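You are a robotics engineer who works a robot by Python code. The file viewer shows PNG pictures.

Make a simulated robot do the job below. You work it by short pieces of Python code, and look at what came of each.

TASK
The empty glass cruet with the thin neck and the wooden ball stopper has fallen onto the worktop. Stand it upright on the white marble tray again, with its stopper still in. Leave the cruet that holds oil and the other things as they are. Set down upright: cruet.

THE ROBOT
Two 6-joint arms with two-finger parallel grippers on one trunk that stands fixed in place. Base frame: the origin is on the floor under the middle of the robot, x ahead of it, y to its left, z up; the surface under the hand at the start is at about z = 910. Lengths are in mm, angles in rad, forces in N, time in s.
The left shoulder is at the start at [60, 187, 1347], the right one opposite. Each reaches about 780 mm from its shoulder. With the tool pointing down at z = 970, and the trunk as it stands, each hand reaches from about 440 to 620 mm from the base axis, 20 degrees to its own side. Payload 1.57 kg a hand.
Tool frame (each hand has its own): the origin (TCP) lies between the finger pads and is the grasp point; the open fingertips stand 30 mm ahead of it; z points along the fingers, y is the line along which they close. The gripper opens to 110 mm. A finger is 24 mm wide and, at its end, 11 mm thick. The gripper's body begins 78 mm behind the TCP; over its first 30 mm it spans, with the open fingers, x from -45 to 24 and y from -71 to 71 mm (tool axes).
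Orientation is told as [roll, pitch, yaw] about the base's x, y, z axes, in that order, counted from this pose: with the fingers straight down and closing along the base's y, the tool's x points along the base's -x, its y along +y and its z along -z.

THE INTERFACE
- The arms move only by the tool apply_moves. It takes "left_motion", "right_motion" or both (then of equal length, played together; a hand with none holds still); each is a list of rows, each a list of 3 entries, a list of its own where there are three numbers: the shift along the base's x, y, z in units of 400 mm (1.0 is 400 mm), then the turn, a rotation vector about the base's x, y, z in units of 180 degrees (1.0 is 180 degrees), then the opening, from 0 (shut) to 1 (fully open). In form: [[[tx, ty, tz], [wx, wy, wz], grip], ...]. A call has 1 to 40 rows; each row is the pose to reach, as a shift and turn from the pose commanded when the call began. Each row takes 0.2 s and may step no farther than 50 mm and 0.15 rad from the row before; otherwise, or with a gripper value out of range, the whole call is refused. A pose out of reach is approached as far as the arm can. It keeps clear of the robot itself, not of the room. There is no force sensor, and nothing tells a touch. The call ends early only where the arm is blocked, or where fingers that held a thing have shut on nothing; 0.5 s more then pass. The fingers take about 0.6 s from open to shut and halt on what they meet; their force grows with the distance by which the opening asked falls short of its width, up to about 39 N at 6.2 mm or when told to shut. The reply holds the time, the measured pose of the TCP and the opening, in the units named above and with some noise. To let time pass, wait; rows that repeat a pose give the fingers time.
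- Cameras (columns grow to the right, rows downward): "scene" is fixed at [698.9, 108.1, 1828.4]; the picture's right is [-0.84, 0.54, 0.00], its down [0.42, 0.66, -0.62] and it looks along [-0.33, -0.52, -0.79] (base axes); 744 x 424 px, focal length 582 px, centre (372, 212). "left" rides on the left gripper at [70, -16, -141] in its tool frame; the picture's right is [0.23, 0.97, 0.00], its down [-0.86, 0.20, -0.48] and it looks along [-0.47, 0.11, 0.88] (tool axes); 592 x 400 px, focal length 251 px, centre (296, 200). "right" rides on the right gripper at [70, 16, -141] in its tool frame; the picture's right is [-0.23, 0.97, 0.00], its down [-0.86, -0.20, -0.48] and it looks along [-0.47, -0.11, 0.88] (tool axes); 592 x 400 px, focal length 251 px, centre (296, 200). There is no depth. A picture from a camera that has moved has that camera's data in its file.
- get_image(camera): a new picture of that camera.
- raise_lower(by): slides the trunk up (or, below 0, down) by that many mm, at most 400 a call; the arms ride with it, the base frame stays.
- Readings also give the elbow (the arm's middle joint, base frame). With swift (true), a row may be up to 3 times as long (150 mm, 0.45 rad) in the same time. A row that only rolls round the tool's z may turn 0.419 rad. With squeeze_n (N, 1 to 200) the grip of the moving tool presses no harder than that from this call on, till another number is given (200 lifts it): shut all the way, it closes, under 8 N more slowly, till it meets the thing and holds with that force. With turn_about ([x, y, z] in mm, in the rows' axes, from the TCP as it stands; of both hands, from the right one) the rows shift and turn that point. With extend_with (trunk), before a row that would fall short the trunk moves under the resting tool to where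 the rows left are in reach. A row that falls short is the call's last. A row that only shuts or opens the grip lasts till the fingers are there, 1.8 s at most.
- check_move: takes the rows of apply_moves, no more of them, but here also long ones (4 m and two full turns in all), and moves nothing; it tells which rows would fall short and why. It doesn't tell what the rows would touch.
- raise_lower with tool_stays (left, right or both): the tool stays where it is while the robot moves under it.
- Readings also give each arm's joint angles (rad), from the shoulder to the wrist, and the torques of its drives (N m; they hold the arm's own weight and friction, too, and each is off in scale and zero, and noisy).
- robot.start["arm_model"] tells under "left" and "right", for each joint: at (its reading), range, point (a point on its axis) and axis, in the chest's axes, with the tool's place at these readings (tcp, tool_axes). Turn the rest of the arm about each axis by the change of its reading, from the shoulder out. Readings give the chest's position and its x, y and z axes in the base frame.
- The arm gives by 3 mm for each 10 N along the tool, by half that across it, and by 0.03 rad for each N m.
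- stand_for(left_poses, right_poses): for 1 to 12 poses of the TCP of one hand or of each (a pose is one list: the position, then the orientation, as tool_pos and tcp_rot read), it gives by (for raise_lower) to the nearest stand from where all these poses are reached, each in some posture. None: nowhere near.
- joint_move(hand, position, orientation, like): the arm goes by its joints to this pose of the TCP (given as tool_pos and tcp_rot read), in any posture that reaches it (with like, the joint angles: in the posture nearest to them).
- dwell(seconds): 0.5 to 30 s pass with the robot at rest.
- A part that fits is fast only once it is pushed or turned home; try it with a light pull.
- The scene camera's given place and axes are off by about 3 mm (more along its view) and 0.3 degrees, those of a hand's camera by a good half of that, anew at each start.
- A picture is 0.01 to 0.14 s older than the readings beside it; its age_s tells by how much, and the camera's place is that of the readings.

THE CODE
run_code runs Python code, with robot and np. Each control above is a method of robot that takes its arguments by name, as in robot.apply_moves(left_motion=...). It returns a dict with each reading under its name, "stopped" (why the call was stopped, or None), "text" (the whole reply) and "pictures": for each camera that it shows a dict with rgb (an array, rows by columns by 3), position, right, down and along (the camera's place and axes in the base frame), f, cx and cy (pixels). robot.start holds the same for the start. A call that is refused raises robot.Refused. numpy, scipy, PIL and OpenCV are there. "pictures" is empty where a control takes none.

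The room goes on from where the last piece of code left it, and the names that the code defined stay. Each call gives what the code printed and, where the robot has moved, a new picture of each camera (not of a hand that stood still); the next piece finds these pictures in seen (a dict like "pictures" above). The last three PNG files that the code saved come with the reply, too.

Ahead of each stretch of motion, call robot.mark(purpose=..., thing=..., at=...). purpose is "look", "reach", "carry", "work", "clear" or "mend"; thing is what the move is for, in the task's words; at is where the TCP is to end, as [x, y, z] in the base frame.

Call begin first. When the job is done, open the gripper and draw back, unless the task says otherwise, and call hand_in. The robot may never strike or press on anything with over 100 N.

Request:
begin()

```text
The code runs in /workdir/runs/start0.
time: 0.0
left_tool_pos: [340.2, -51.0, 1293.3]
left_tcp_rot: [0.001, -0.001, 0.001]
left_width: 109.8
left_joint angles: [-0.703, 0.326, 0.0, 1.656, 0.0, 1.159, 0.703]
left_joint torques: [0.5, -8.37, 0.25, -4.59, 0.01, -0.04, -0.03]
left_elbow: [151.7, 109.3, 1607.7]
right_tool_pos: [258.8, -381.5, 1300.0]
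right_tcp_rot: [0.002, -0.002, 0.001]
right_width: 109.9
right_joint angles: [0.77, 0.021, 0.0, 2.039, 0.0, 1.08, -0.77]
right_joint torques: [0.16, -5.81, 0.11, -3.77, 0.03, 0.01, -0.01]
right_elbow: [87.6, -217.1, 1633.9]
trunk travel left (down, up): [-875.0, 115.0]
chest position: [0.8, 0.2, 1347.3]
chest axes: [[1.0, 0.0002, -0.0004], [-0.0002, 1.0, 0.0011], [0.0004, -0.0011, 1.0]]
at 0 s; pictures: scene, right, left
```

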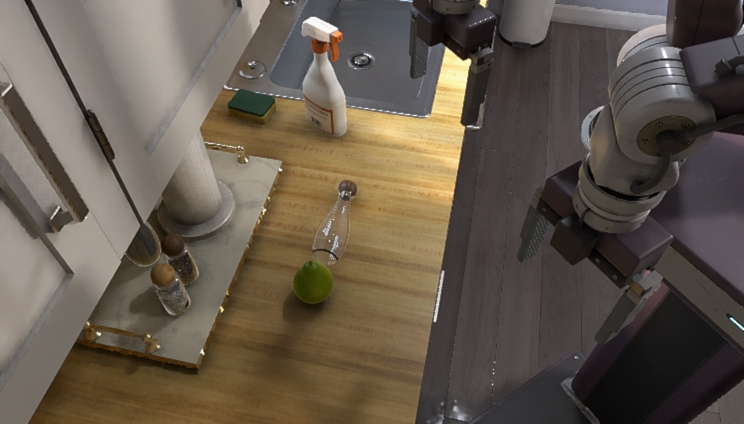

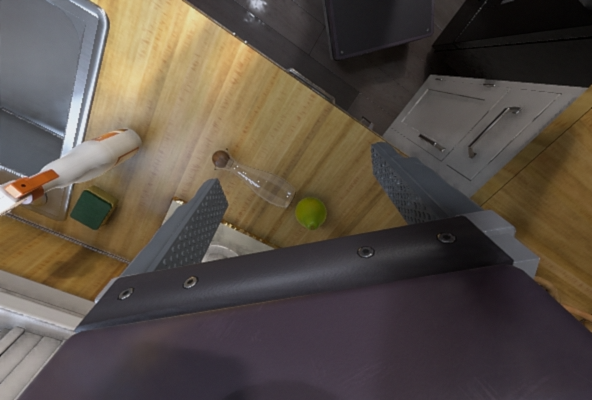

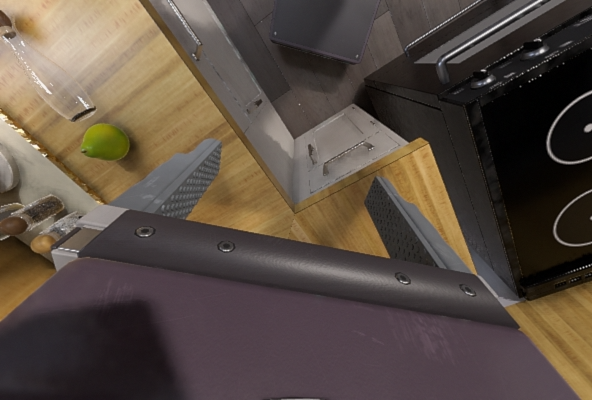

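```python
from PIL import Image
import cv2, json
S=robot.start
print(S.keys())
print(S['arm_model'])
P0=S['pictures']
for k,p in P0.items():
    print(k,{a:(np.round(b,4).tolist() if a!='rgb' else b.shape) for a,b in p.items()})
def crop(p,box,s,name,grid=True):
    im=Image.fromarray(p['rgb'] if isinstance(p,dict) else p).crop(box)
    im=im.resize((im.width*s,im.height*s),Image.BICUBIC)
    a=np.array(im)
    if grid:
        st=20 if (box[2]-box[0])<250 else 50
        for x in range((box[0]//st+1)*st,box[2],st):
            X=int((x-box[0]+0.5)*s); cv2.line(a,(X,0),(X,8),(0,255,255),1); cv2.putText(a,str(x),(X-12,20),0,0.4,(0,255,255),1)
        for y in range((box[1]//st+1)*st,box[3],st):
            Y=int((y-box[1]+0.5)*s); cv2.line(a,(0,Y),(8,Y),(0,255,255),1); cv2.putText(a,str(y),(10,Y+4),0,0.4,(0,255,255),1)
    Image.fromarray(a).save(name)
crop(P0['scene'],(270,160,390,320),7,'a.png')
crop(P0['scene'],(50,110,310,390),4,'b.png')
crop(P0['right'],(150,120,350,280),6,'c.png')
```

```text
dict_keys(['stopped', 'text', 'time', 'left_tool_pos', 'left_tcp_rot', 'left_width', 'left_joint angles', 'left_joint torques', 'left_elbow', 'right_tool_pos', 'right_tcp_rot', 'right_width', 'right_joint angles', 'right_joint torques', 'right_elbow', 'trunk travel left (down, up)', 'chest position', 'chest axes', 'pictures', 'arm_model'])
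{'left': {'at': [-0.7025, 0.32585, 0.0, 1.65702, 0.0, 1.15872, 0.70267], 'range': [[-2.25147, 2.25147], [-0.31416, 2.70526], [0.0, 0.0], [0.03491, 2.56563], [-2.86234, 2.86234], [-0.95993, 2.00713], [-3.00197, 3.00197]], 'point': [[59.5, 188.7, -99.9], [59.5, 188.9, 0.1], [80.4, 171.2, 81.4], [153.3, 109.6, 260.2], [219.8, 53.3, 258.7], [339.3, -47.9, 190.4], [339.4, -48.0, 120.4]], 'axis': [[-0.0004, 0.0011, 1.0], [0.6461, 0.7632, -0.0006], [0.0, 0.0, 0.0], [0.6461, 0.7632, -0.0006], [-0.6995, 0.5925, 0.3996], [0.6461, 0.7632, -0.0006], [-0.0004, 0.0011, 1.0]], 'slides': [False, False, False, False, False, False, False], 'tcp': [339.4, -48.2, -52.6], 'tool_axes': [[-1.0, -0.0001, -0.0004], [-0.0001, 1.0, -0.0011], [0.0004, -0.0011, -1.0]]}, 'right': {'at': [0.76969, 0.02147, 0.0, 2.03942, 0.0, 1.08088, -0.77004], 'range': [[-2.25147, 2.25147], [-0.31416, 2.70526], [0.0, 0.0], [0.03491, 2.56563], [-2.86234, 2.86234], [-0.95993, 2.00713], [-3.00197, 3.00197]], 'point': [[59.5, -186.0, -99.4], [59.5, -185.9, 0.6], [60.8, -187.1, 86.3], [87.7, -213.1, 285.5], [150.0, -273.4, 277.2], [258.3, -378.4, 196.9], [258.3, -378.5, 126.9]], 'axis': [[0.0004, -0.0011, -1.0], [0.696, 0.7181, -0.0005], [0.0, 0.0, 0.0], [0.696, 0.7181, -0.0005], [0.6337, -0.6146, -0.4698], [0.6959, 0.7181, -0.0006], [0.0003, -0.0011, -1.0]], 'slides': [False, False, False, False, False, False, False], 'tcp': [258.4, -378.7, -46.1], 'tool_axes': [[-1.0, -0.0003, -0.0003], [-0.0003, 1.0, -0.0011], [0.0003, -0.0011, -1.0]]}}
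scene {'position': [698.9, 108.1, 1828.4], 'right': [-0.8429, 0.538, 0.0], 'down': [0.4226, 0.6621, -0.6189], 'along': [-0.333, -0.5217, -0.7855], 'f': 582.5, 'cx': 372.0, 'cy': 212.0, 'age_s': 0.079, 'rgb': (424, 744, 3)}
right {'position': [187.8, -365.6, 1441.4], 'right': [0.2251, 0.9744, 0.0002], 'down': [0.8554, -0.1977, 0.4787], 'along': [0.4664, -0.1075, -0.878], 'f': 250.9, 'cx': 296.0, 'cy': 200.0, 'age_s': 0.097, 'rgb': (400, 592, 3)}
left {'position': [270.4, -67.1, 1434.7], 'right': [-0.2261, 0.9741, 0.0032], 'down': [0.8559, 0.1972, 0.4779], 'along': [0.465, 0.1108, -0.8784], 'f': 250.9, 'cx': 296.0, 'cy': 200.0, 'age_s': 0.085, 'rgb': (400, 592, 3)}
at 0 s; pictures: a.png, b.png, c.png
```

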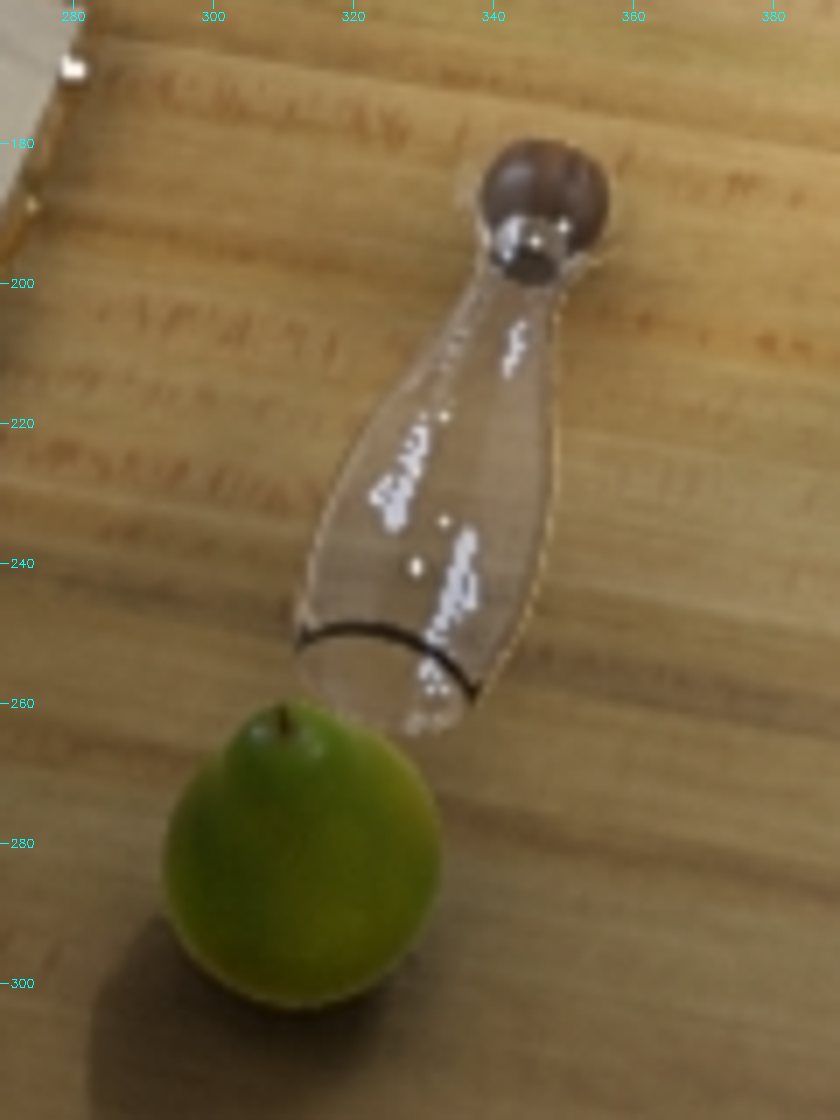

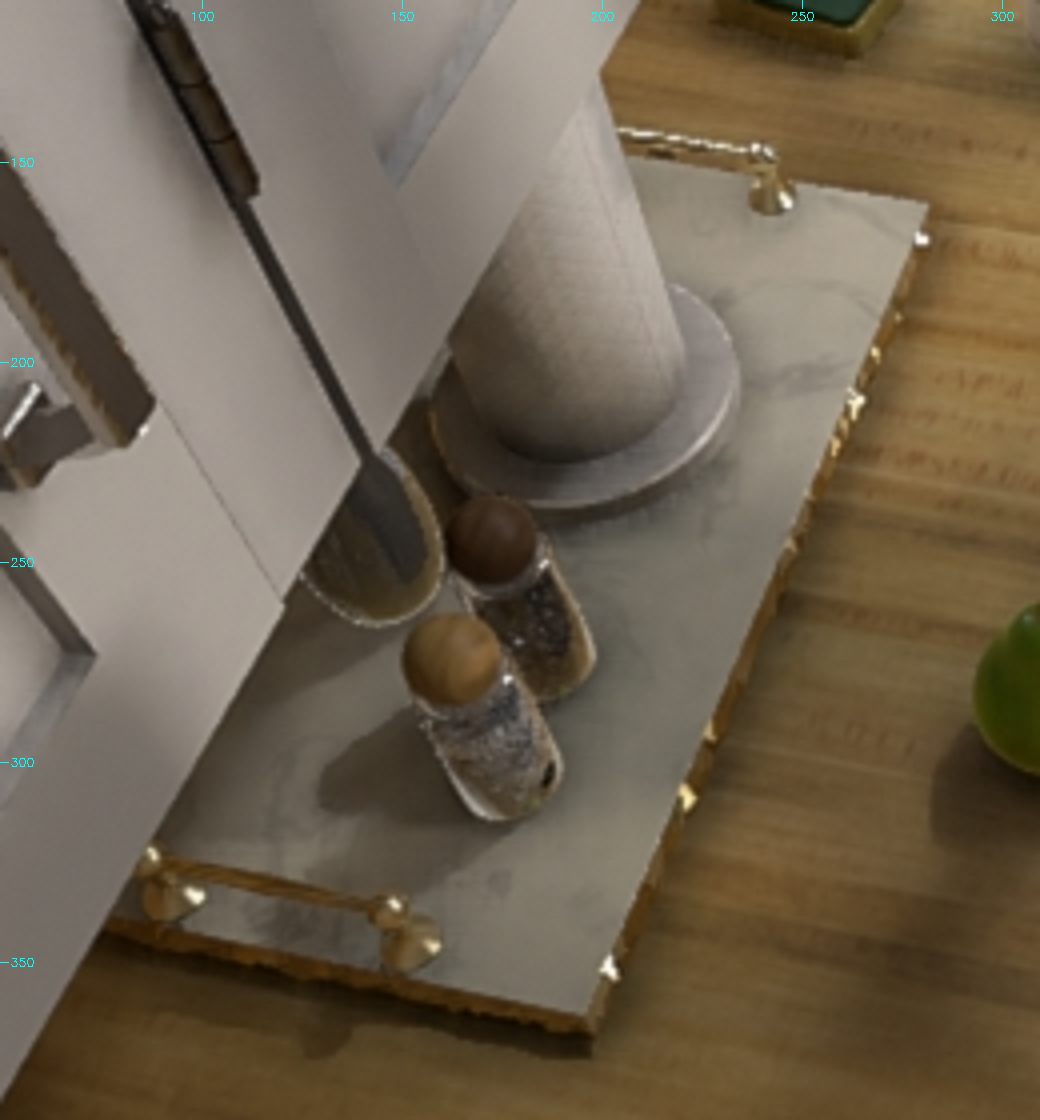

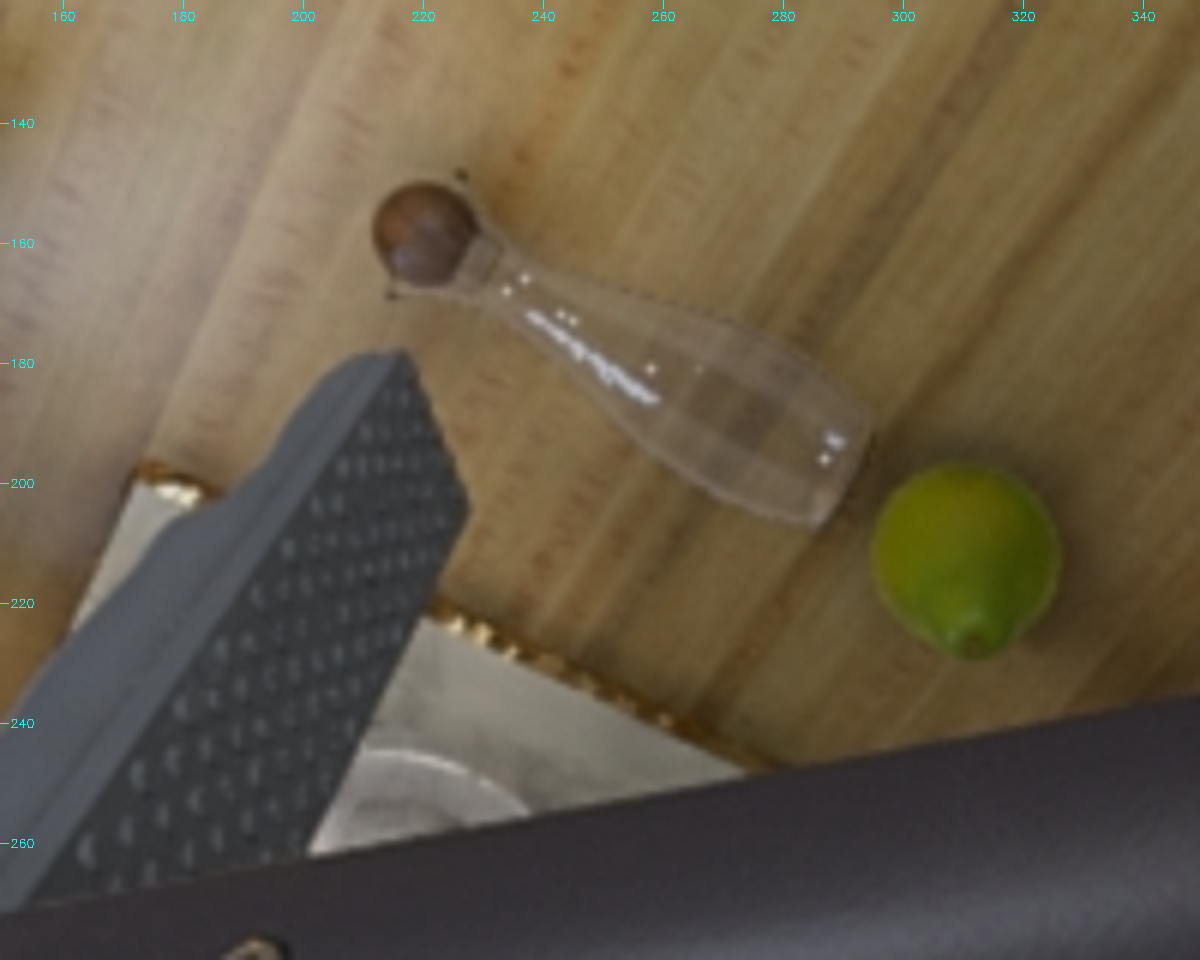

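```python
def ray(p,u,v):
    d=np.array(p['along'])+np.array(p['right'])*(u-p['cx'])/p['f']+np.array(p['down'])*(v-p['cy'])/p['f']
    return np.array(p['position'],float),d/np.linalg.norm(d)
def onz(p,u,v,z):
    o,d=ray(p,u,v); return o+d*(z-o[2])/d[2]
def tri(*obs):
    A=np.zeros((3,3));b=np.zeros(3);R=[]
    for p,u,v in obs:
        o,d=ray(p,u,v);M=np.eye(3)-np.outer(d,d);A+=M;b+=M@o;R.append((M,o))
    x=np.linalg.solve(A,b)
    return np.round(x,1),[round(float(np.linalg.norm(M@(x-o))),1) for M,o in R]
def proj(p,X):
    d=np.array(X,float)-np.array(p['position'])
    z=d@np.array(p['along'])
    return np.stack([p['cx']+p['f']*(d@np.array(p['right']))/z,p['cy']+p['f']*(d@np.array(p['down']))/z],-1)
sc,rc,lc=P0['scene'],P0['right'],P0['left']
print('ball',tri((sc,347.5,188.5),(rc,220.3,158.3)))
print('base',tri((sc,324.5,256.5),(rc,290,199)))
print('pear',tri((sc,312.5,284),(rc,310.5,212)))
print('peartop',tri((sc,310,263),(rc,311,226)))
print('traycorner',tri((sc,281.5,160.5),(rc,172,199.5)))
crop(lc,(0,0,150,280),5,'a.png')
crop(rc,(0,100,170,400),4,'b.png')
crop(sc,(180,0,420,170),5,'c.png')
```

```text
ball (array([ 326.2, -565. ,  928.7]), [2.2, 2.2])
base (array([ 450.4, -441.1,  938.1]), [1.3, 1.3])
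pear (array([ 496.7, -402.8,  935.7]), [1.6, 1.6])
peartop (array([ 494. , -404.9,  997.7]), [2.3, 2.3])
traycorner (array([ 399.8, -719.2,  915.7]), [1.3, 1.3])
at 0 s; pictures: a.png, b.png, c.png
```

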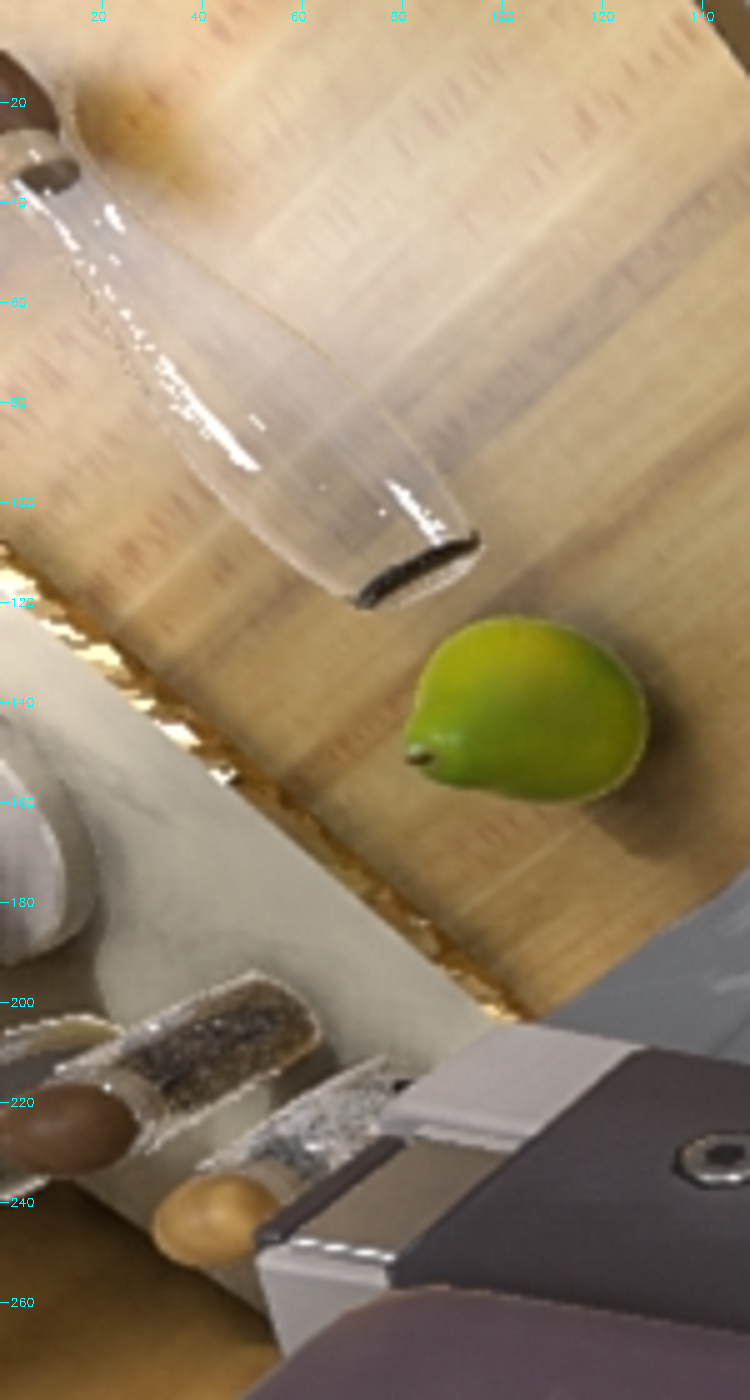

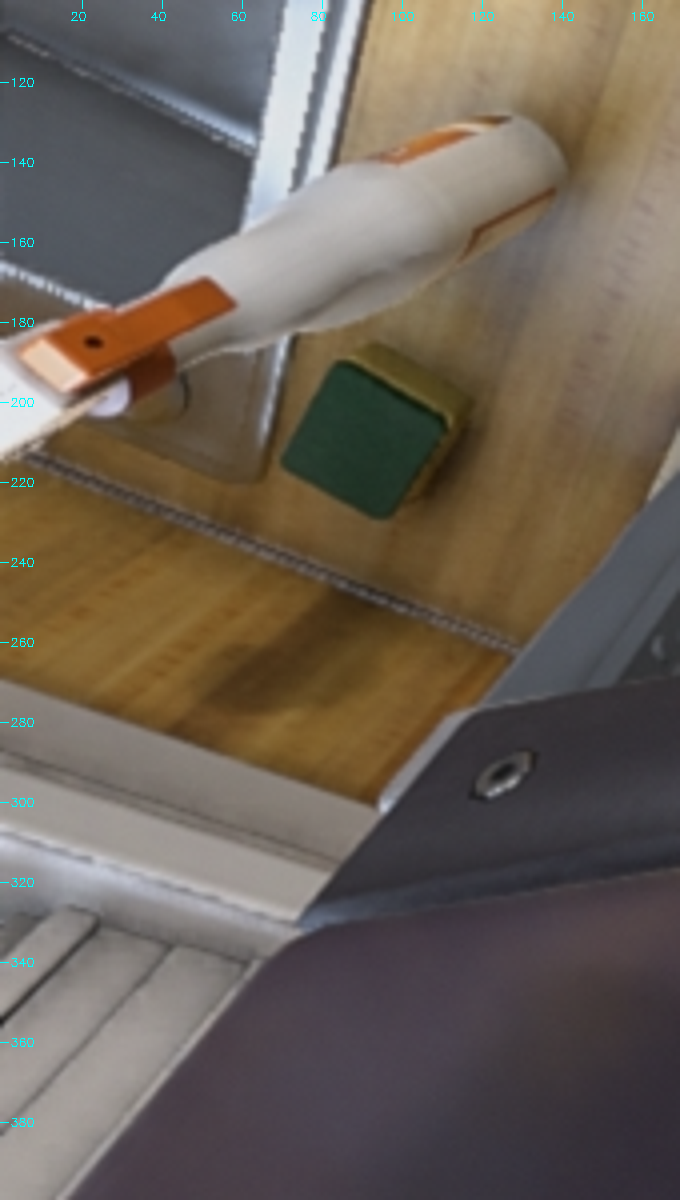

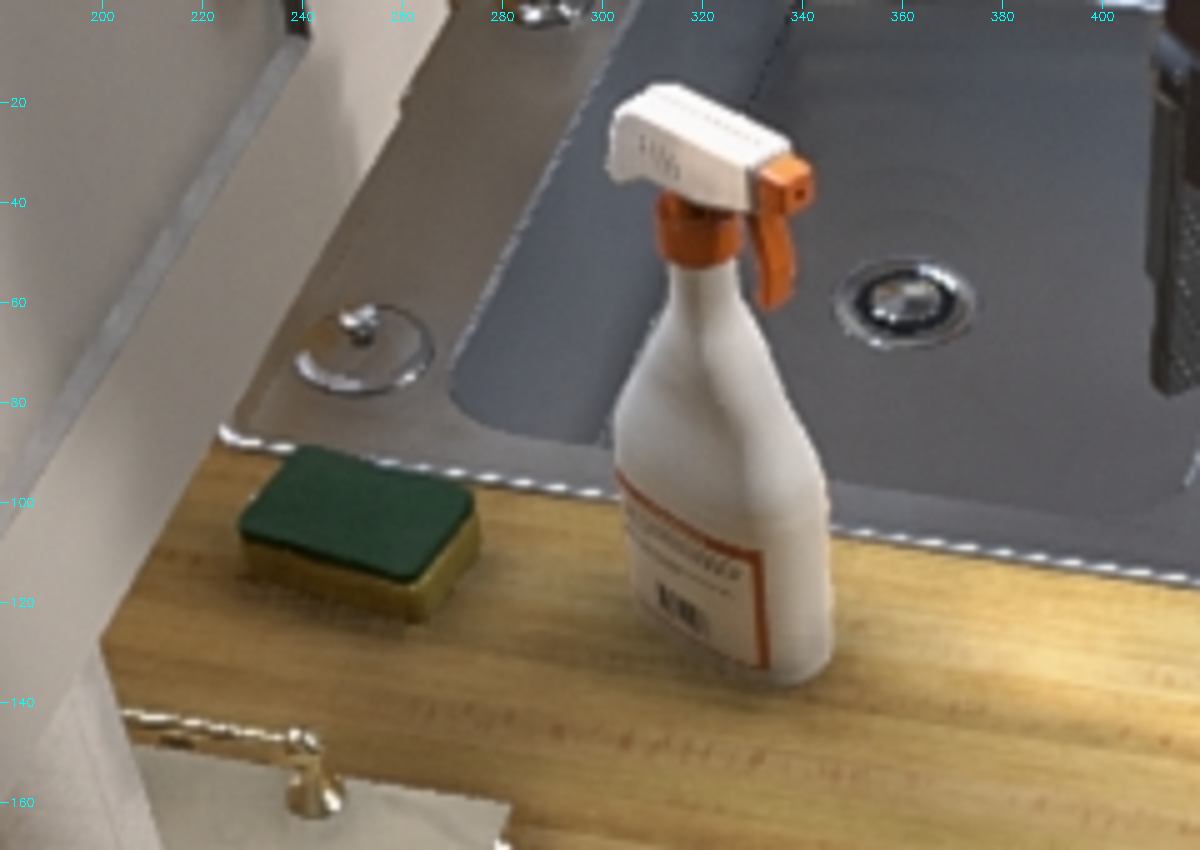

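```python
def topdown(p,z,name,x0=100,x1=950,y0=-1050,y1=-150,s=1.2):
    W=int((y1-y0)*s);H=int((x1-x0)*s)
    yy=y1-np.arange(W)/s; xx=x1-np.arange(H)/s
    X,Y=np.meshgrid(xx,yy,indexing='ij')
    uv=proj(p,np.stack([X,Y,np.full_like(X,z)],-1)).astype(np.float32)
    a=cv2.remap(p['rgb'],uv[...,0],uv[...,1],cv2.INTER_CUBIC)
    for x in range(x0,x1,100):
        r=int((x1-x)*s);cv2.line(a,(0,r),(W,r),(0,255,255),1);cv2.putText(a,f'x{x}',(2,r-2),0,0.4,(0,255,255),1)
    for y in range((y0//100+1)*100,y1,100):
        c=int((y1-y)*s);cv2.line(a,(c,0),(c,H),(0,255,255),1);cv2.putText(a,f'y{y}',(c+2,12),0,0.4,(0,255,255),1)
    Image.fromarray(a).save(name)
topdown(sc,925,'a.png');topdown(rc,925,'b.png');topdown(lc,925,'c.png')
print('base',tri((sc,324.5,256.5),(rc,290,199),(lc,83,114)))
print('plug',tri((sc,344.7,197),(rc,231,164),(lc,9.5,35)))
print('peartop',tri((sc,310,263),(rc,311,226),(lc,84,150.5)))
print('pepper ball',tri((sc,172.5,244),(lc,13.5,225)))
print('salt ball',tri((sc,162,274),(lc,43.5,243.5)))
print('nozzle',tri((sc,339.6,38),(rc,23,185)))
print('sponge',tri((sc,274,99),(rc,85,189.5)),tri((sc,261,116),(rc,111,205)),tri((sc,227.5,105),(rc,95,229)))
print('spongebot',tri((sc,263.5,123.5),(rc,117,201)))
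```

```text
base (array([ 448.4, -442. ,  935.7]), [2.6, 2.8, 4.1])
plug (array([ 341.5, -547.9,  927.9]), [3.7, 2.6, 3.2])
peartop (array([ 492.7, -405.5,  996.1]), [3.1, 2.6, 2.8])
pepper ball (array([ 678.1, -557.6, 1012.3]), [0.9, 0.9])
salt ball (array([ 714.2, -508.7, 1013.4]), [0.7, 0.7])
nozzle (array([ 240.6, -724.5, 1160.5]), [0.5, 0.5])
sponge (array([ 327.5, -897.8,  922.9]), [1.3, 1.3]) (array([ 378. , -863.2,  921.9]), [0.9, 0.9]) (array([ 428.4, -934.8,  926.8]), [0.3, 0.3])
spongebot (array([ 377.6, -858.6,  903.4]), [0.2, 0.2])
at 0 s; pictures: a.png, b.png, c.png
```

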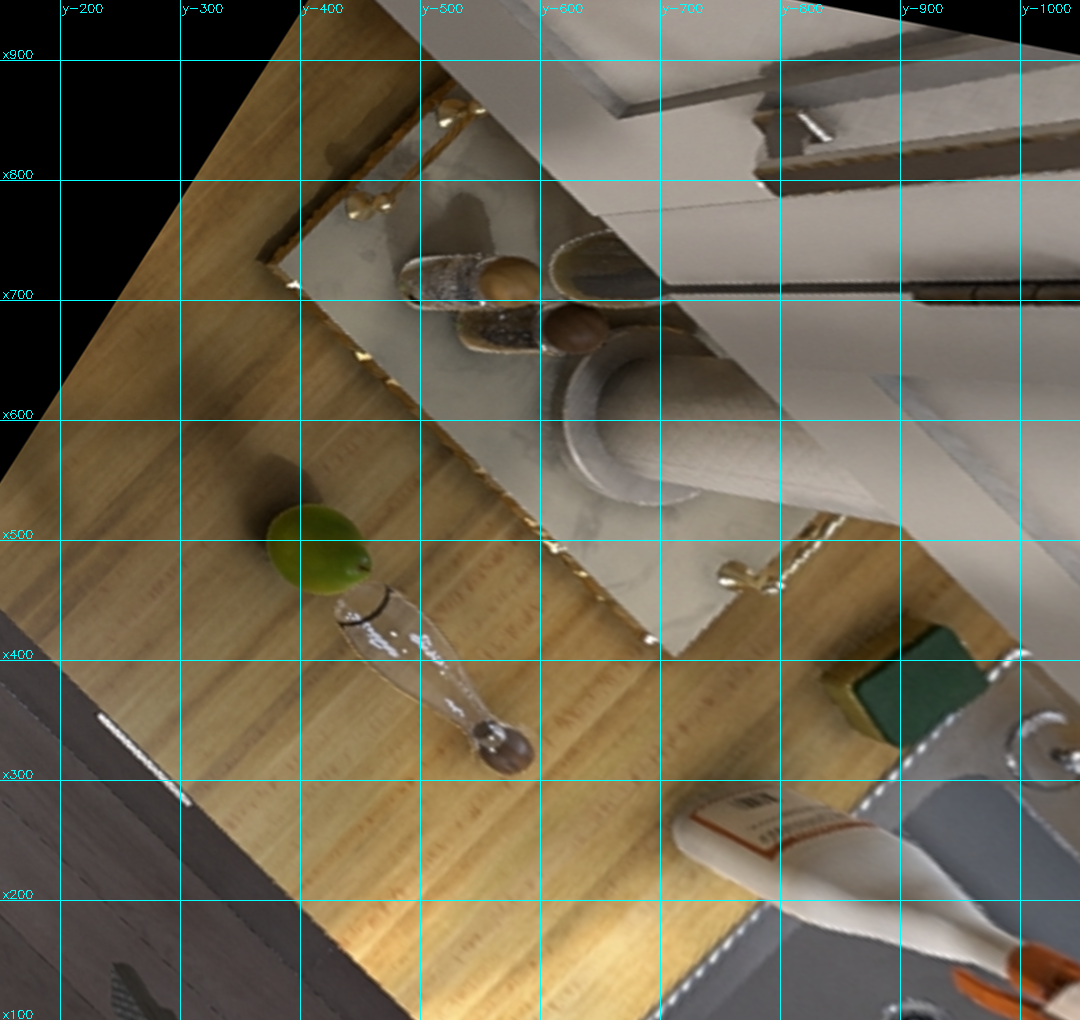

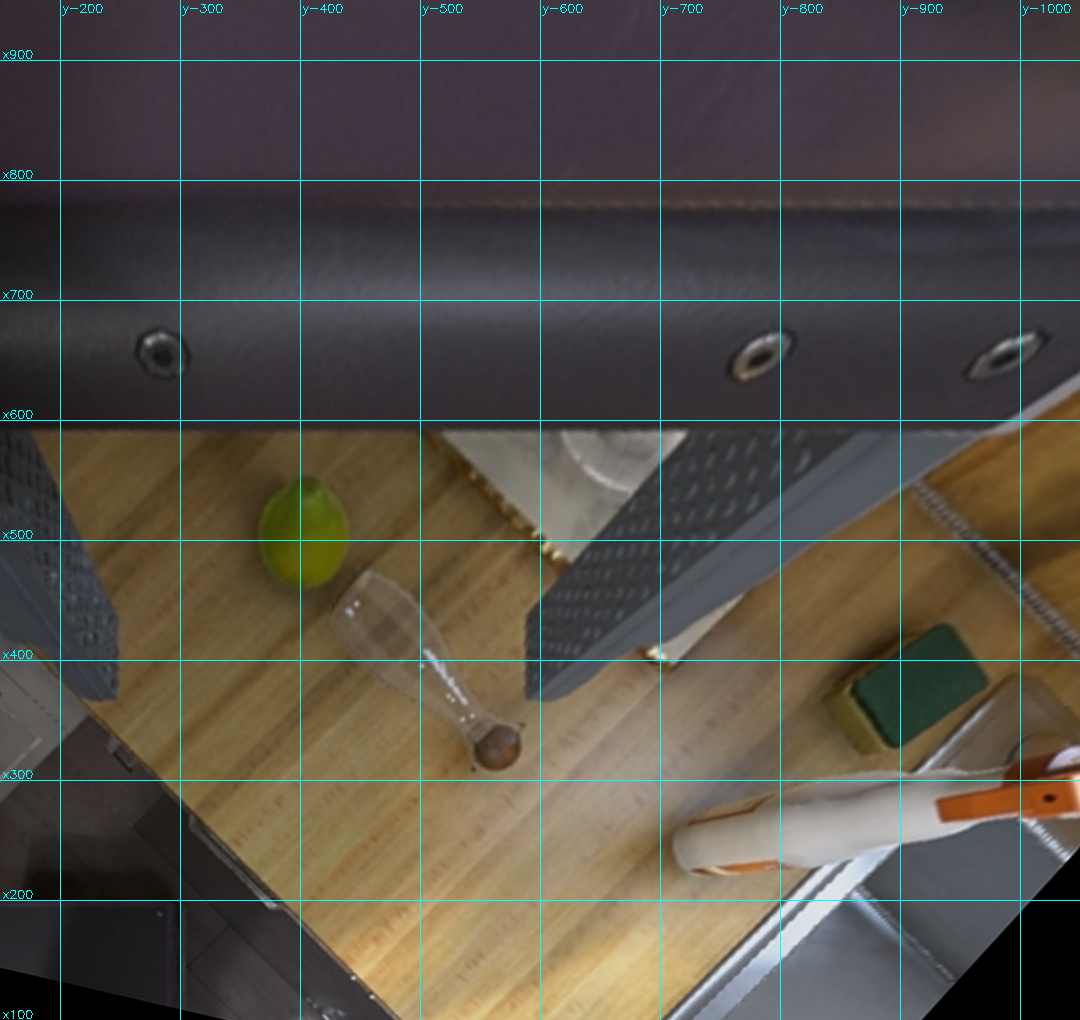

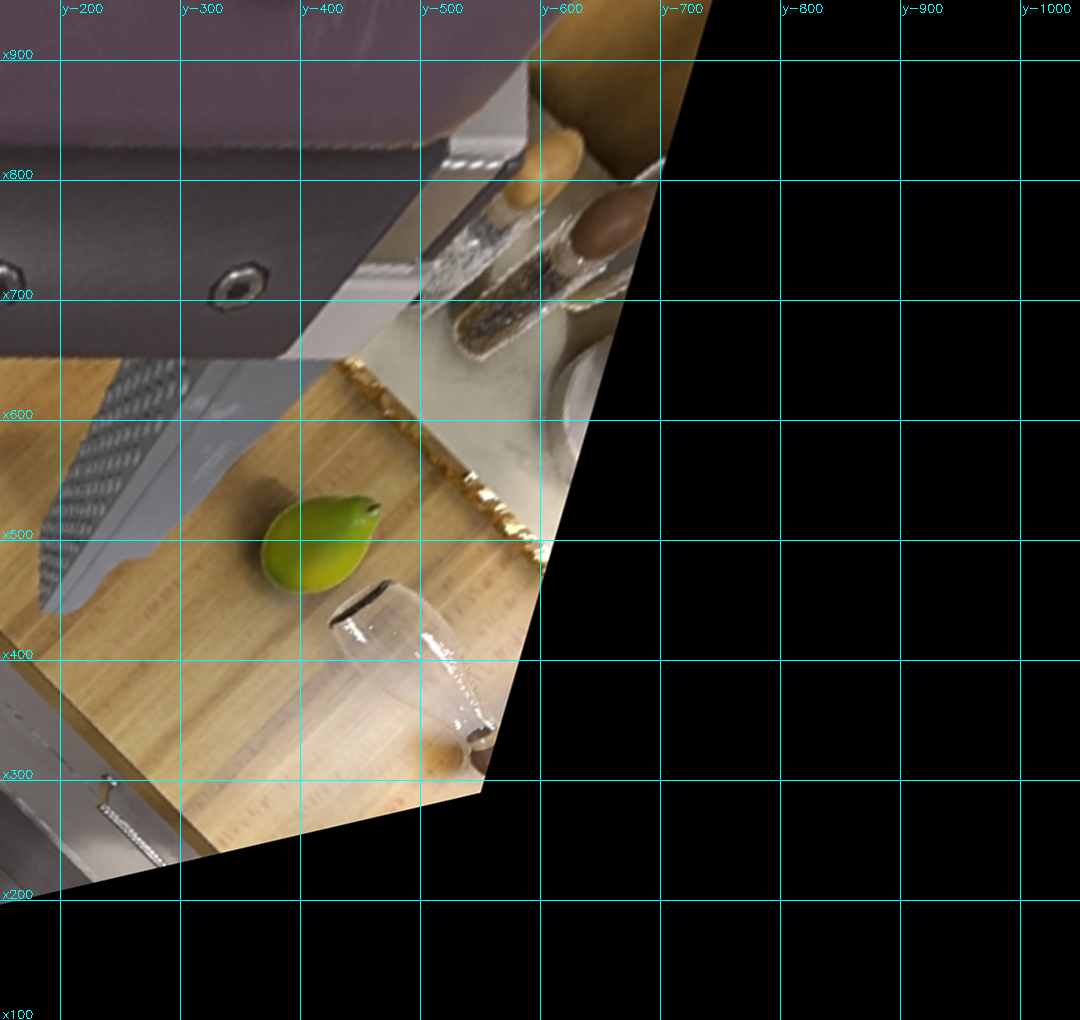

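```python
from scipy.spatial.transform import Rotation as Rot, Slerp
from scipy.optimize import least_squares
np.set_printoptions(precision=2,suppress=True,linewidth=150)
AM=S['arm_model']['right']
chestP=np.array(S['chest position']);chestR=np.array(S['chest axes']).T
def fk(q,dz=0,allp=False):
    R=np.eye(3);t=np.zeros(3);pts=[]
    for i in range(7):
        p=np.array(AM['point'][i]);pts.append(chestP+[0,0,dz]+chestR@(R@p+t))
        if i==2: continue
        ax=np.array(AM['axis'][i]);ax/=np.linalg.norm(ax)
        r=Rot.from_rotvec(ax*(q[i]-AM['at'][i])).as_matrix()
        t=t+R@(p-r@p);R=R@r
    P=chestP+[0,0,dz]+chestR@(R@np.array(AM['tcp'])+t);RR=chestR@R@np.array(AM['tool_axes']).T
    return (P,RR,np.array(pts)) if allp else (P,RR)
idx=[0,1,3,4,5,6];rng=np.array(AM['range'])[idx]
def ik(P,R,q0,dz=0):
    def full(x):
        q=np.zeros(7);q[idx]=x;return q
    def f(x):
        p,r=fk(full(x),dz);return np.r_[p-P,200*Rot.from_matrix(r@R.T).as_rotvec()]
    s=least_squares(f,np.clip(np.array(q0)[idx],rng[:,0]+1e-3,rng[:,1]-1e-3),bounds=(rng[:,0],rng[:,1]))
    return full(s.x),round(float(np.linalg.norm(s.fun)),1)
R0=np.diag([-1.,1,-1])
def rpy2R(r): return Rot.from_euler('xyz',r).as_matrix()@R0
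def R2rpy(R): return Rot.from_matrix(R@R0.T).as_euler('xyz')
q0=np.array(S['right_joint angles'])
print(fk(q0))
A_=np.array([1,1,0])/2**.5;N_=np.array([1,-1,0])/2**.5;Z_=np.array([0,0,1.])
def naz(X): X=np.array(X);return np.stack([X@N_,X@A_,X@Z_],-1)
def xyz(n,a,z): return n*N_+a*A_+z*Z_
for tilt in (20,25,30):
    t=np.radians(tilt)
    Rg=rpy2R([0,-t,np.radians(45)]);Pg=xyz(630,-50,943)
    qg,e=ik(Pg,Rg,q0);print(tilt,'grasp',qg,e)
    for az in (-10,0,10,15):
        Rp=rpy2R([0,-(np.pi/2-t),np.radians(-45+az)]);Pp=xyz(823,-152,978)
        print('  ',az,ik(Pp,Rp,[.9,1.3,0,.8,np.sign(qg[4])*2.3,.5,-np.sign(qg[4])*2.3]),ik(Pp,Rp,[.9,1.3,0,.8,0,-.5,0]))
for nm,uv,z in [('corner',(281.5,160.5),920),('corner2',(196.5,363),920),('post',(242,157.5),920),('towelbase R',(234,205),930),('towelbase F',(192,235.5),930),('towelbase L',(157,213),930)]:
    print(nm,naz(onz(sc,*uv,z)))
for z in (940,950,960): print(naz(onz(sc,239.7,147.5,z)))
```

```text
(array([ 259.47, -378.72, 1300.91]), array([[-1., -0.,  0.],
       [-0.,  1., -0.],
       [-0., -0., -1.]]))
20 grasp [ 0.88  1.42  0.    1.12  0.54  0.72 -2.1 ] 0.0
   -10 (array([ 0.96,  1.76,  0.  ,  0.83,  2.86,  0.66, -2.92]), 36.4) (array([ 0.84,  1.74,  0.  ,  0.9 ,  0.17, -0.73, -0.08]), 0.0)
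   0 (array([ 0.95,  1.75,  0.  ,  0.88,  2.86,  0.72, -2.99]), 5.5) (array([ 0.93,  1.74,  0.  ,  0.9 , -0.21, -0.73,  0.11]), 0.0)
   10 (array([ 1.02,  1.79,  0.  ,  0.78,  2.53,  0.72, -2.8 ]), 0.0) (array([ 1.02,  1.79,  0.  ,  0.78, -0.61, -0.72,  0.34]), 0.0)
   15 (array([ 1.06,  1.83,  0.  ,  0.66,  2.3 ,  0.71, -2.64]), 0.0) (array([ 1.06,  1.83,  0.  ,  0.66, -0.84, -0.71,  0.5 ]), 0.0)
25 grasp [ 0.93  1.45  0.    1.07  0.63  0.79 -2.2 ] 0.0
   -10 (array([ 0.95,  1.69,  0.  ,  0.88,  2.86,  0.55, -2.9 ]), 33.3) (array([ 0.84,  1.68,  0.  ,  0.95,  0.18, -0.63, -0.1 ]), 0.0)
   0 (array([ 0.94,  1.69,  0.  ,  0.93,  2.86,  0.62, -2.98]), 3.7) (array([ 0.93,  1.68,  0.  ,  0.94, -0.23, -0.63,  0.12]), 0.0)
   10 (array([ 1.02,  1.72,  0.  ,  0.84,  2.48,  0.62, -2.76]), 0.0) (array([ 1.02,  1.72,  0.  ,  0.84, -0.66, -0.62,  0.38]), 0.0)
   15 (array([ 1.05,  1.76,  0.  ,  0.73,  2.25,  0.63, -2.59]), 0.0) (array([ 1.05,  1.76,  0.  ,  0.73, -0.9 , -0.63,  0.55]), 0.0)
30 grasp [ 0.97  1.5   0.    1.01  0.7   0.87 -2.27] 0.0
   -10 (array([ 0.94,  1.65,  0.  ,  0.89,  2.86,  0.42, -2.87]), 29.3) (array([ 0.85,  1.63,  0.  ,  0.96,  0.21, -0.5 , -0.12]), 0.0)
   0 (array([ 0.93,  1.64,  0.  ,  0.95,  2.86,  0.5 , -2.97]), 1.2) (array([ 0.93,  1.64,  0.  ,  0.95, -0.26, -0.5 ,  0.16]), 0.0)
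   10 (array([ 1.01,  1.67,  0.  ,  0.86,  2.4 ,  0.52, -2.67]), 0.0) (array([ 1.01,  1.67,  0.  ,  0.86, -0.74, -0.52,  0.47]), 0.0)
   15 (array([ 1.04,  1.71,  0.  ,  0.76,  2.14,  0.54, -2.49]), 0.0) (array([ 1.04,  1.71,  0.  ,  0.76, -1.  , -0.54,  0.65]), 0.0)
corner [ 790.81 -223.28  920.  ]
corner2 [786.25 243.57 920.  ]
post [ 876.2  -213.43  920.  ]
towelbase R [841.28 -78.87 930.  ]
towelbase F [892.56   8.85 930.  ]
towelbase L [981.48 -27.27 930.  ]
[ 881.13 -222.8   940.  ]
[ 875.92 -213.86  950.  ]
[ 870.7  -204.93  960.  ]
at 0 s; pictures: none, as the robot has not moved
```

```python
cmdP=np.array(S['right_tool_pos'],float);cmdR=rpy2R([0,0,0])
def rows_of(poses):
    return [[((P-cmdP)/400).tolist(),(Rot.from_matrix(R@cmdR.T).as_rotvec()/np.pi).tolist(),float(g)] for P,R,g in poses]
def go(poses,**kw):
    global cmdP,cmdR,last
    r=robot.apply_moves(right_motion=rows_of(poses),**kw);last=r
    print(r['text'])
    if r['stopped'] is None: cmdP,cmdR=poses[-1][0].copy(),poses[-1][1].copy()
    print('cmd',cmdP,R2rpy(cmdR).round(3).tolist())
    return r
def ori(tilt,yaw): return rpy2R([0,-np.radians(tilt),np.radians(yaw)])
def ease(s): return s*s*(3-2*s)
def line(P1,R1,g0,g1,n,Pa=None,Ra=None,e=ease):
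    Pa=cmdP if Pa is None else Pa;Ra=cmdR if Ra is None else Ra
    sl=Slerp([0,1],Rot.from_matrix([Ra,R1]))
    return [(Pa+(P1-Pa)*e(i/n),sl(e(i/n)).as_matrix(),g0+(g1-g0)*e(i/n)) for i in range(1,n+1)]
W1=xyz(585,-75,1125)
ps=line(W1,ori(15,32),1,1,8)
print(robot.check_move(right_motion=rows_of(ps))['text'])
robot.mark(purpose='reach',thing='empty glass cruet',at=xyz(630,-52,943).tolist())
r1=go(ps)
```

```text
every row is in reach
time: 2.6
left_tool_pos: [342.1, -51.7, 1294.5]
left_tcp_rot: [0.001, 0.001, 0.001]
left_width: 109.8
left_joint angles: [-0.7, 0.325, 0.0, 1.656, 0.0, 1.159, 0.702]
left_joint torques: [0.78, -8.43, 0.06, -4.37, 0.04, 0.0, 0.01]
left_elbow: [151.7, 109.3, 1607.7]
right_tool_pos: [360.4, -463.8, 1124.5]
right_tcp_rot: [0.0, -0.263, 0.554]
right_width: 109.9
right_joint angles: [0.897, 0.726, 0.0, 1.754, 0.424, 0.674, -1.789]
right_joint torques: [-0.16, -12.16, 0.12, -2.61, 0.26, 0.01, 0.02]
right_elbow: [191.7, -353.4, 1538.2]
right joints allow a turn about the tool's z of: [4.712, -1.222]
trunk travel left (down, up): [-875.0, 115.0]
chest position: [1.5, -2.3, 1346.8]
chest axes: [[1.0, 0.0, -0.0008], [0.0, 1.0, 0.0018], [0.0008, -0.0018, 1.0]]
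cmd [ 360.62 -466.69 1125.  ] [0.0, -0.262, 0.559]
at 3 s; pictures: scene, right
```

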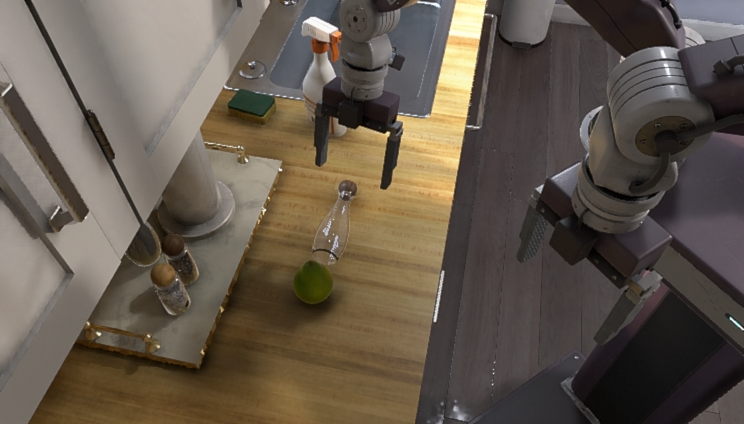

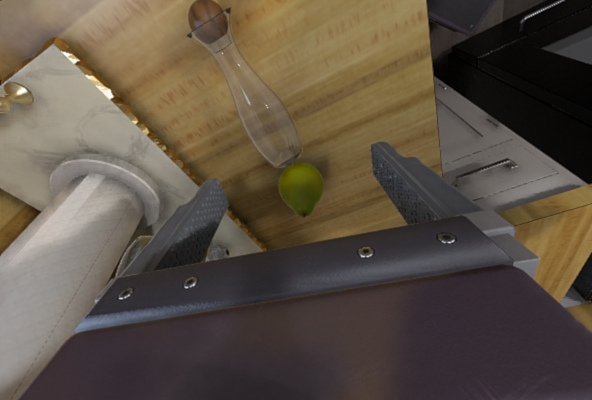

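```python
def avg(cam,n=6):
    L=[robot.get_image(camera=cam)['pictures'][cam] for _ in range(n)]
    p=dict(L[0]);p['rgb']=np.mean([l['rgb'].astype(float) for l in L],0).round().astype(np.uint8)
    for k in('position','right','down','along'):p[k]=np.mean([l[k] for l in L],0)
    return p
h1=avg('right');s1=avg('scene')
print({k:v for k,v in h1.items() if k!='rgb'})
crop(h1,(170,0,340,190),6,'a.png')
crop(h1,(0,20,200,240),5,'b.png')
crop(s1,(150,120,380,290),5,'c.png')
```

```text
{'position': array([ 263.6, -506.7, 1244.9]), 'right': array([-0.33,  0.94,  0.06]), 'down': array([0.7 , 0.2 , 0.68]), 'along': array([ 0.63,  0.27, -0.73]), 'f': 250.9, 'cx': 296.0, 'cy': 200.0, 'age_s': 0.1}
at 3 s; pictures: a.png, b.png, c.png
```

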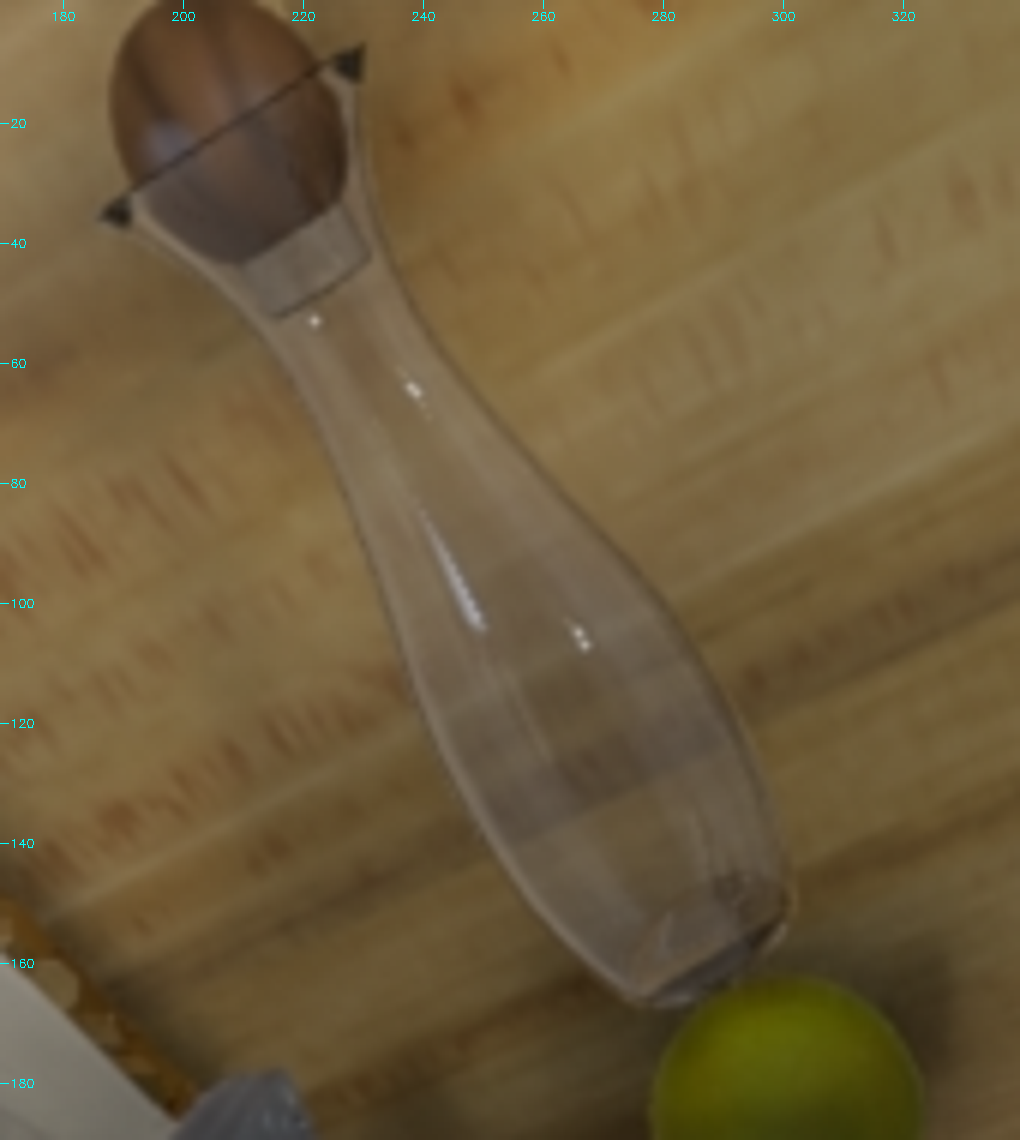

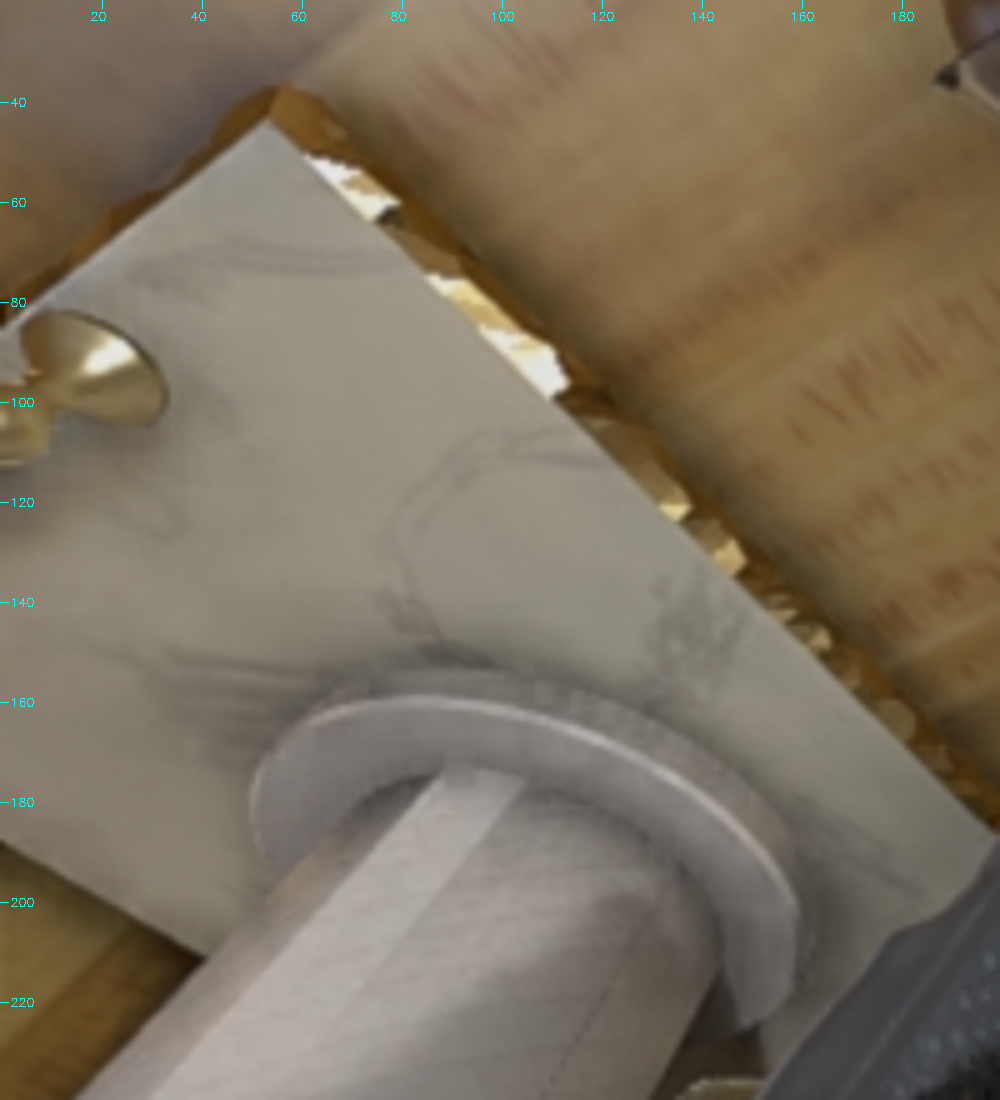

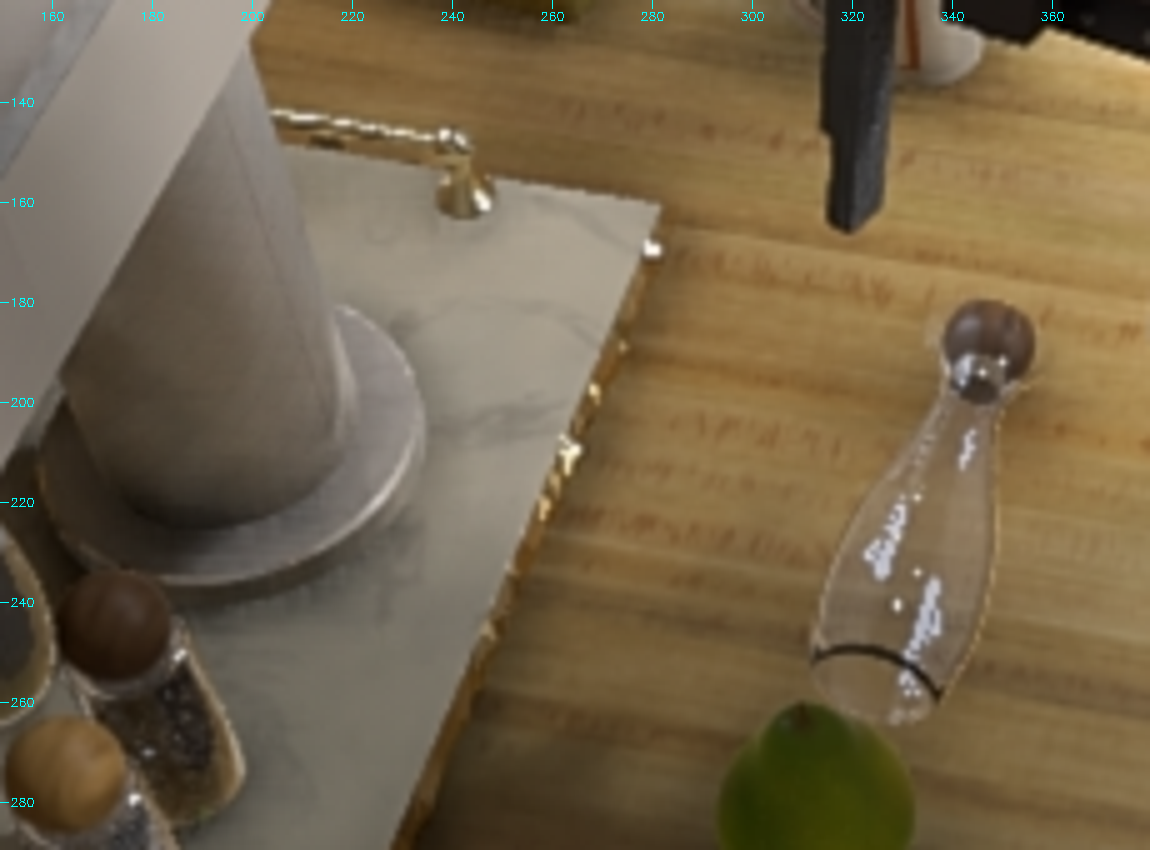

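```python
def cp(L,s,o): return np.array(L,float)/s+np.array(o)-0.5
sil={'h1':cp([(150,243),(200,272),(250,322),(290,380),(330,460),(360,540),(390,620),(420,710),(460,800),(510,880),(570,950),(362,100),(364,160),(382,230),(415,300),(470,385),(540,465),(610,540),(675,620),(725,700),(765,785),(788,860)],6,(170,0)),
'sc':cp([(468,285),(435,340),(400,385),(365,430),(330,495),(305,570),(558,320),(558,390),(560,460),(553,530),(535,600),(505,665)],7,(270,160)),
'rc':cp([(490,225),(540,262),(600,283),(670,303),(740,325),(810,362),(860,405),(440,298),(490,315),(540,355),(590,400),(650,455),(720,497),(790,522)],6,(150,120)),
'lc':cp([(110,185),(160,232),(230,280),(300,332),(370,395),(430,465),(90,300),(140,380),(190,460),(250,525),(310,577)],5,(0,0))}
cams={'h1':h1,'sc':s1,'rc':rc,'lc':lc}
def rect(p,z,n0=400,n1=1000,a0=-420,a1=280,s=1.0):
    nn=n1-np.arange(int((n1-n0)*s))/s;aa=a1-np.arange(int((a1-a0)*s))/s
    Nn,Aa=np.meshgrid(nn,aa,indexing='ij')
    X=Nn[...,None]*N_+Aa[...,None]*A_+z*Z_
    uv=proj(p,X).astype(np.float32)
    return cv2.remap(p['rgb'],uv[...,0],uv[...,1],cv2.INTER_CUBIC)
def hp(a):
    g=np.log(a.astype(np.float32).mean(-1)+5);return cv2.GaussianBlur(g,(0,0),1.2)-cv2.GaussianBlur(g,(0,0),7)
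ims=[rect(cams[k] if k!='sc' else sc,905) for k in ('h1','sc','rc','lc')]
H=[np.clip(hp(i)*1500+128,0,255).astype(np.uint8) for i in ims]
Image.fromarray(np.vstack([np.hstack(H[:2]),np.hstack(H[2:])])).save('a.png')
print('corner',[ (naz(t[0]),t[1]) for t in (tri((sc,281.5,160.3),(rc,172,199.5),(h1,53.2,43.6)),tri((sc,281.5,160.3),(h1,53.2,43.6)),tri((rc,172,199.5),(h1,53.2,43.6)))])
t=tri((sc,242.6,158.3),(h1,18.5,93.5));print('post',naz(t[0]),t[1])
t=tri((sc,344.7,197),(rc,231,164),(lc,9.5,35),(h1,223.2,47.5));print('plug',naz(t[0]),t[1])
```

```text
corner [(array([ 789.56, -223.59,  918.1 ]), [2.3, 1.8, 2.3]), (array([ 788.99, -221.89,  920.2 ]), [2.0, 2.0]), (array([ 726.06, -209.02, 1000.6 ]), [0.6, 0.6])]
post [ 871.16 -207.04  923.8 ] [1.1, 1.1]
plug [ 626.36 -142.69  932.6 ] [4.9, 0.8, 4.4, 3.4]
at 3 s; pictures: a.png
```

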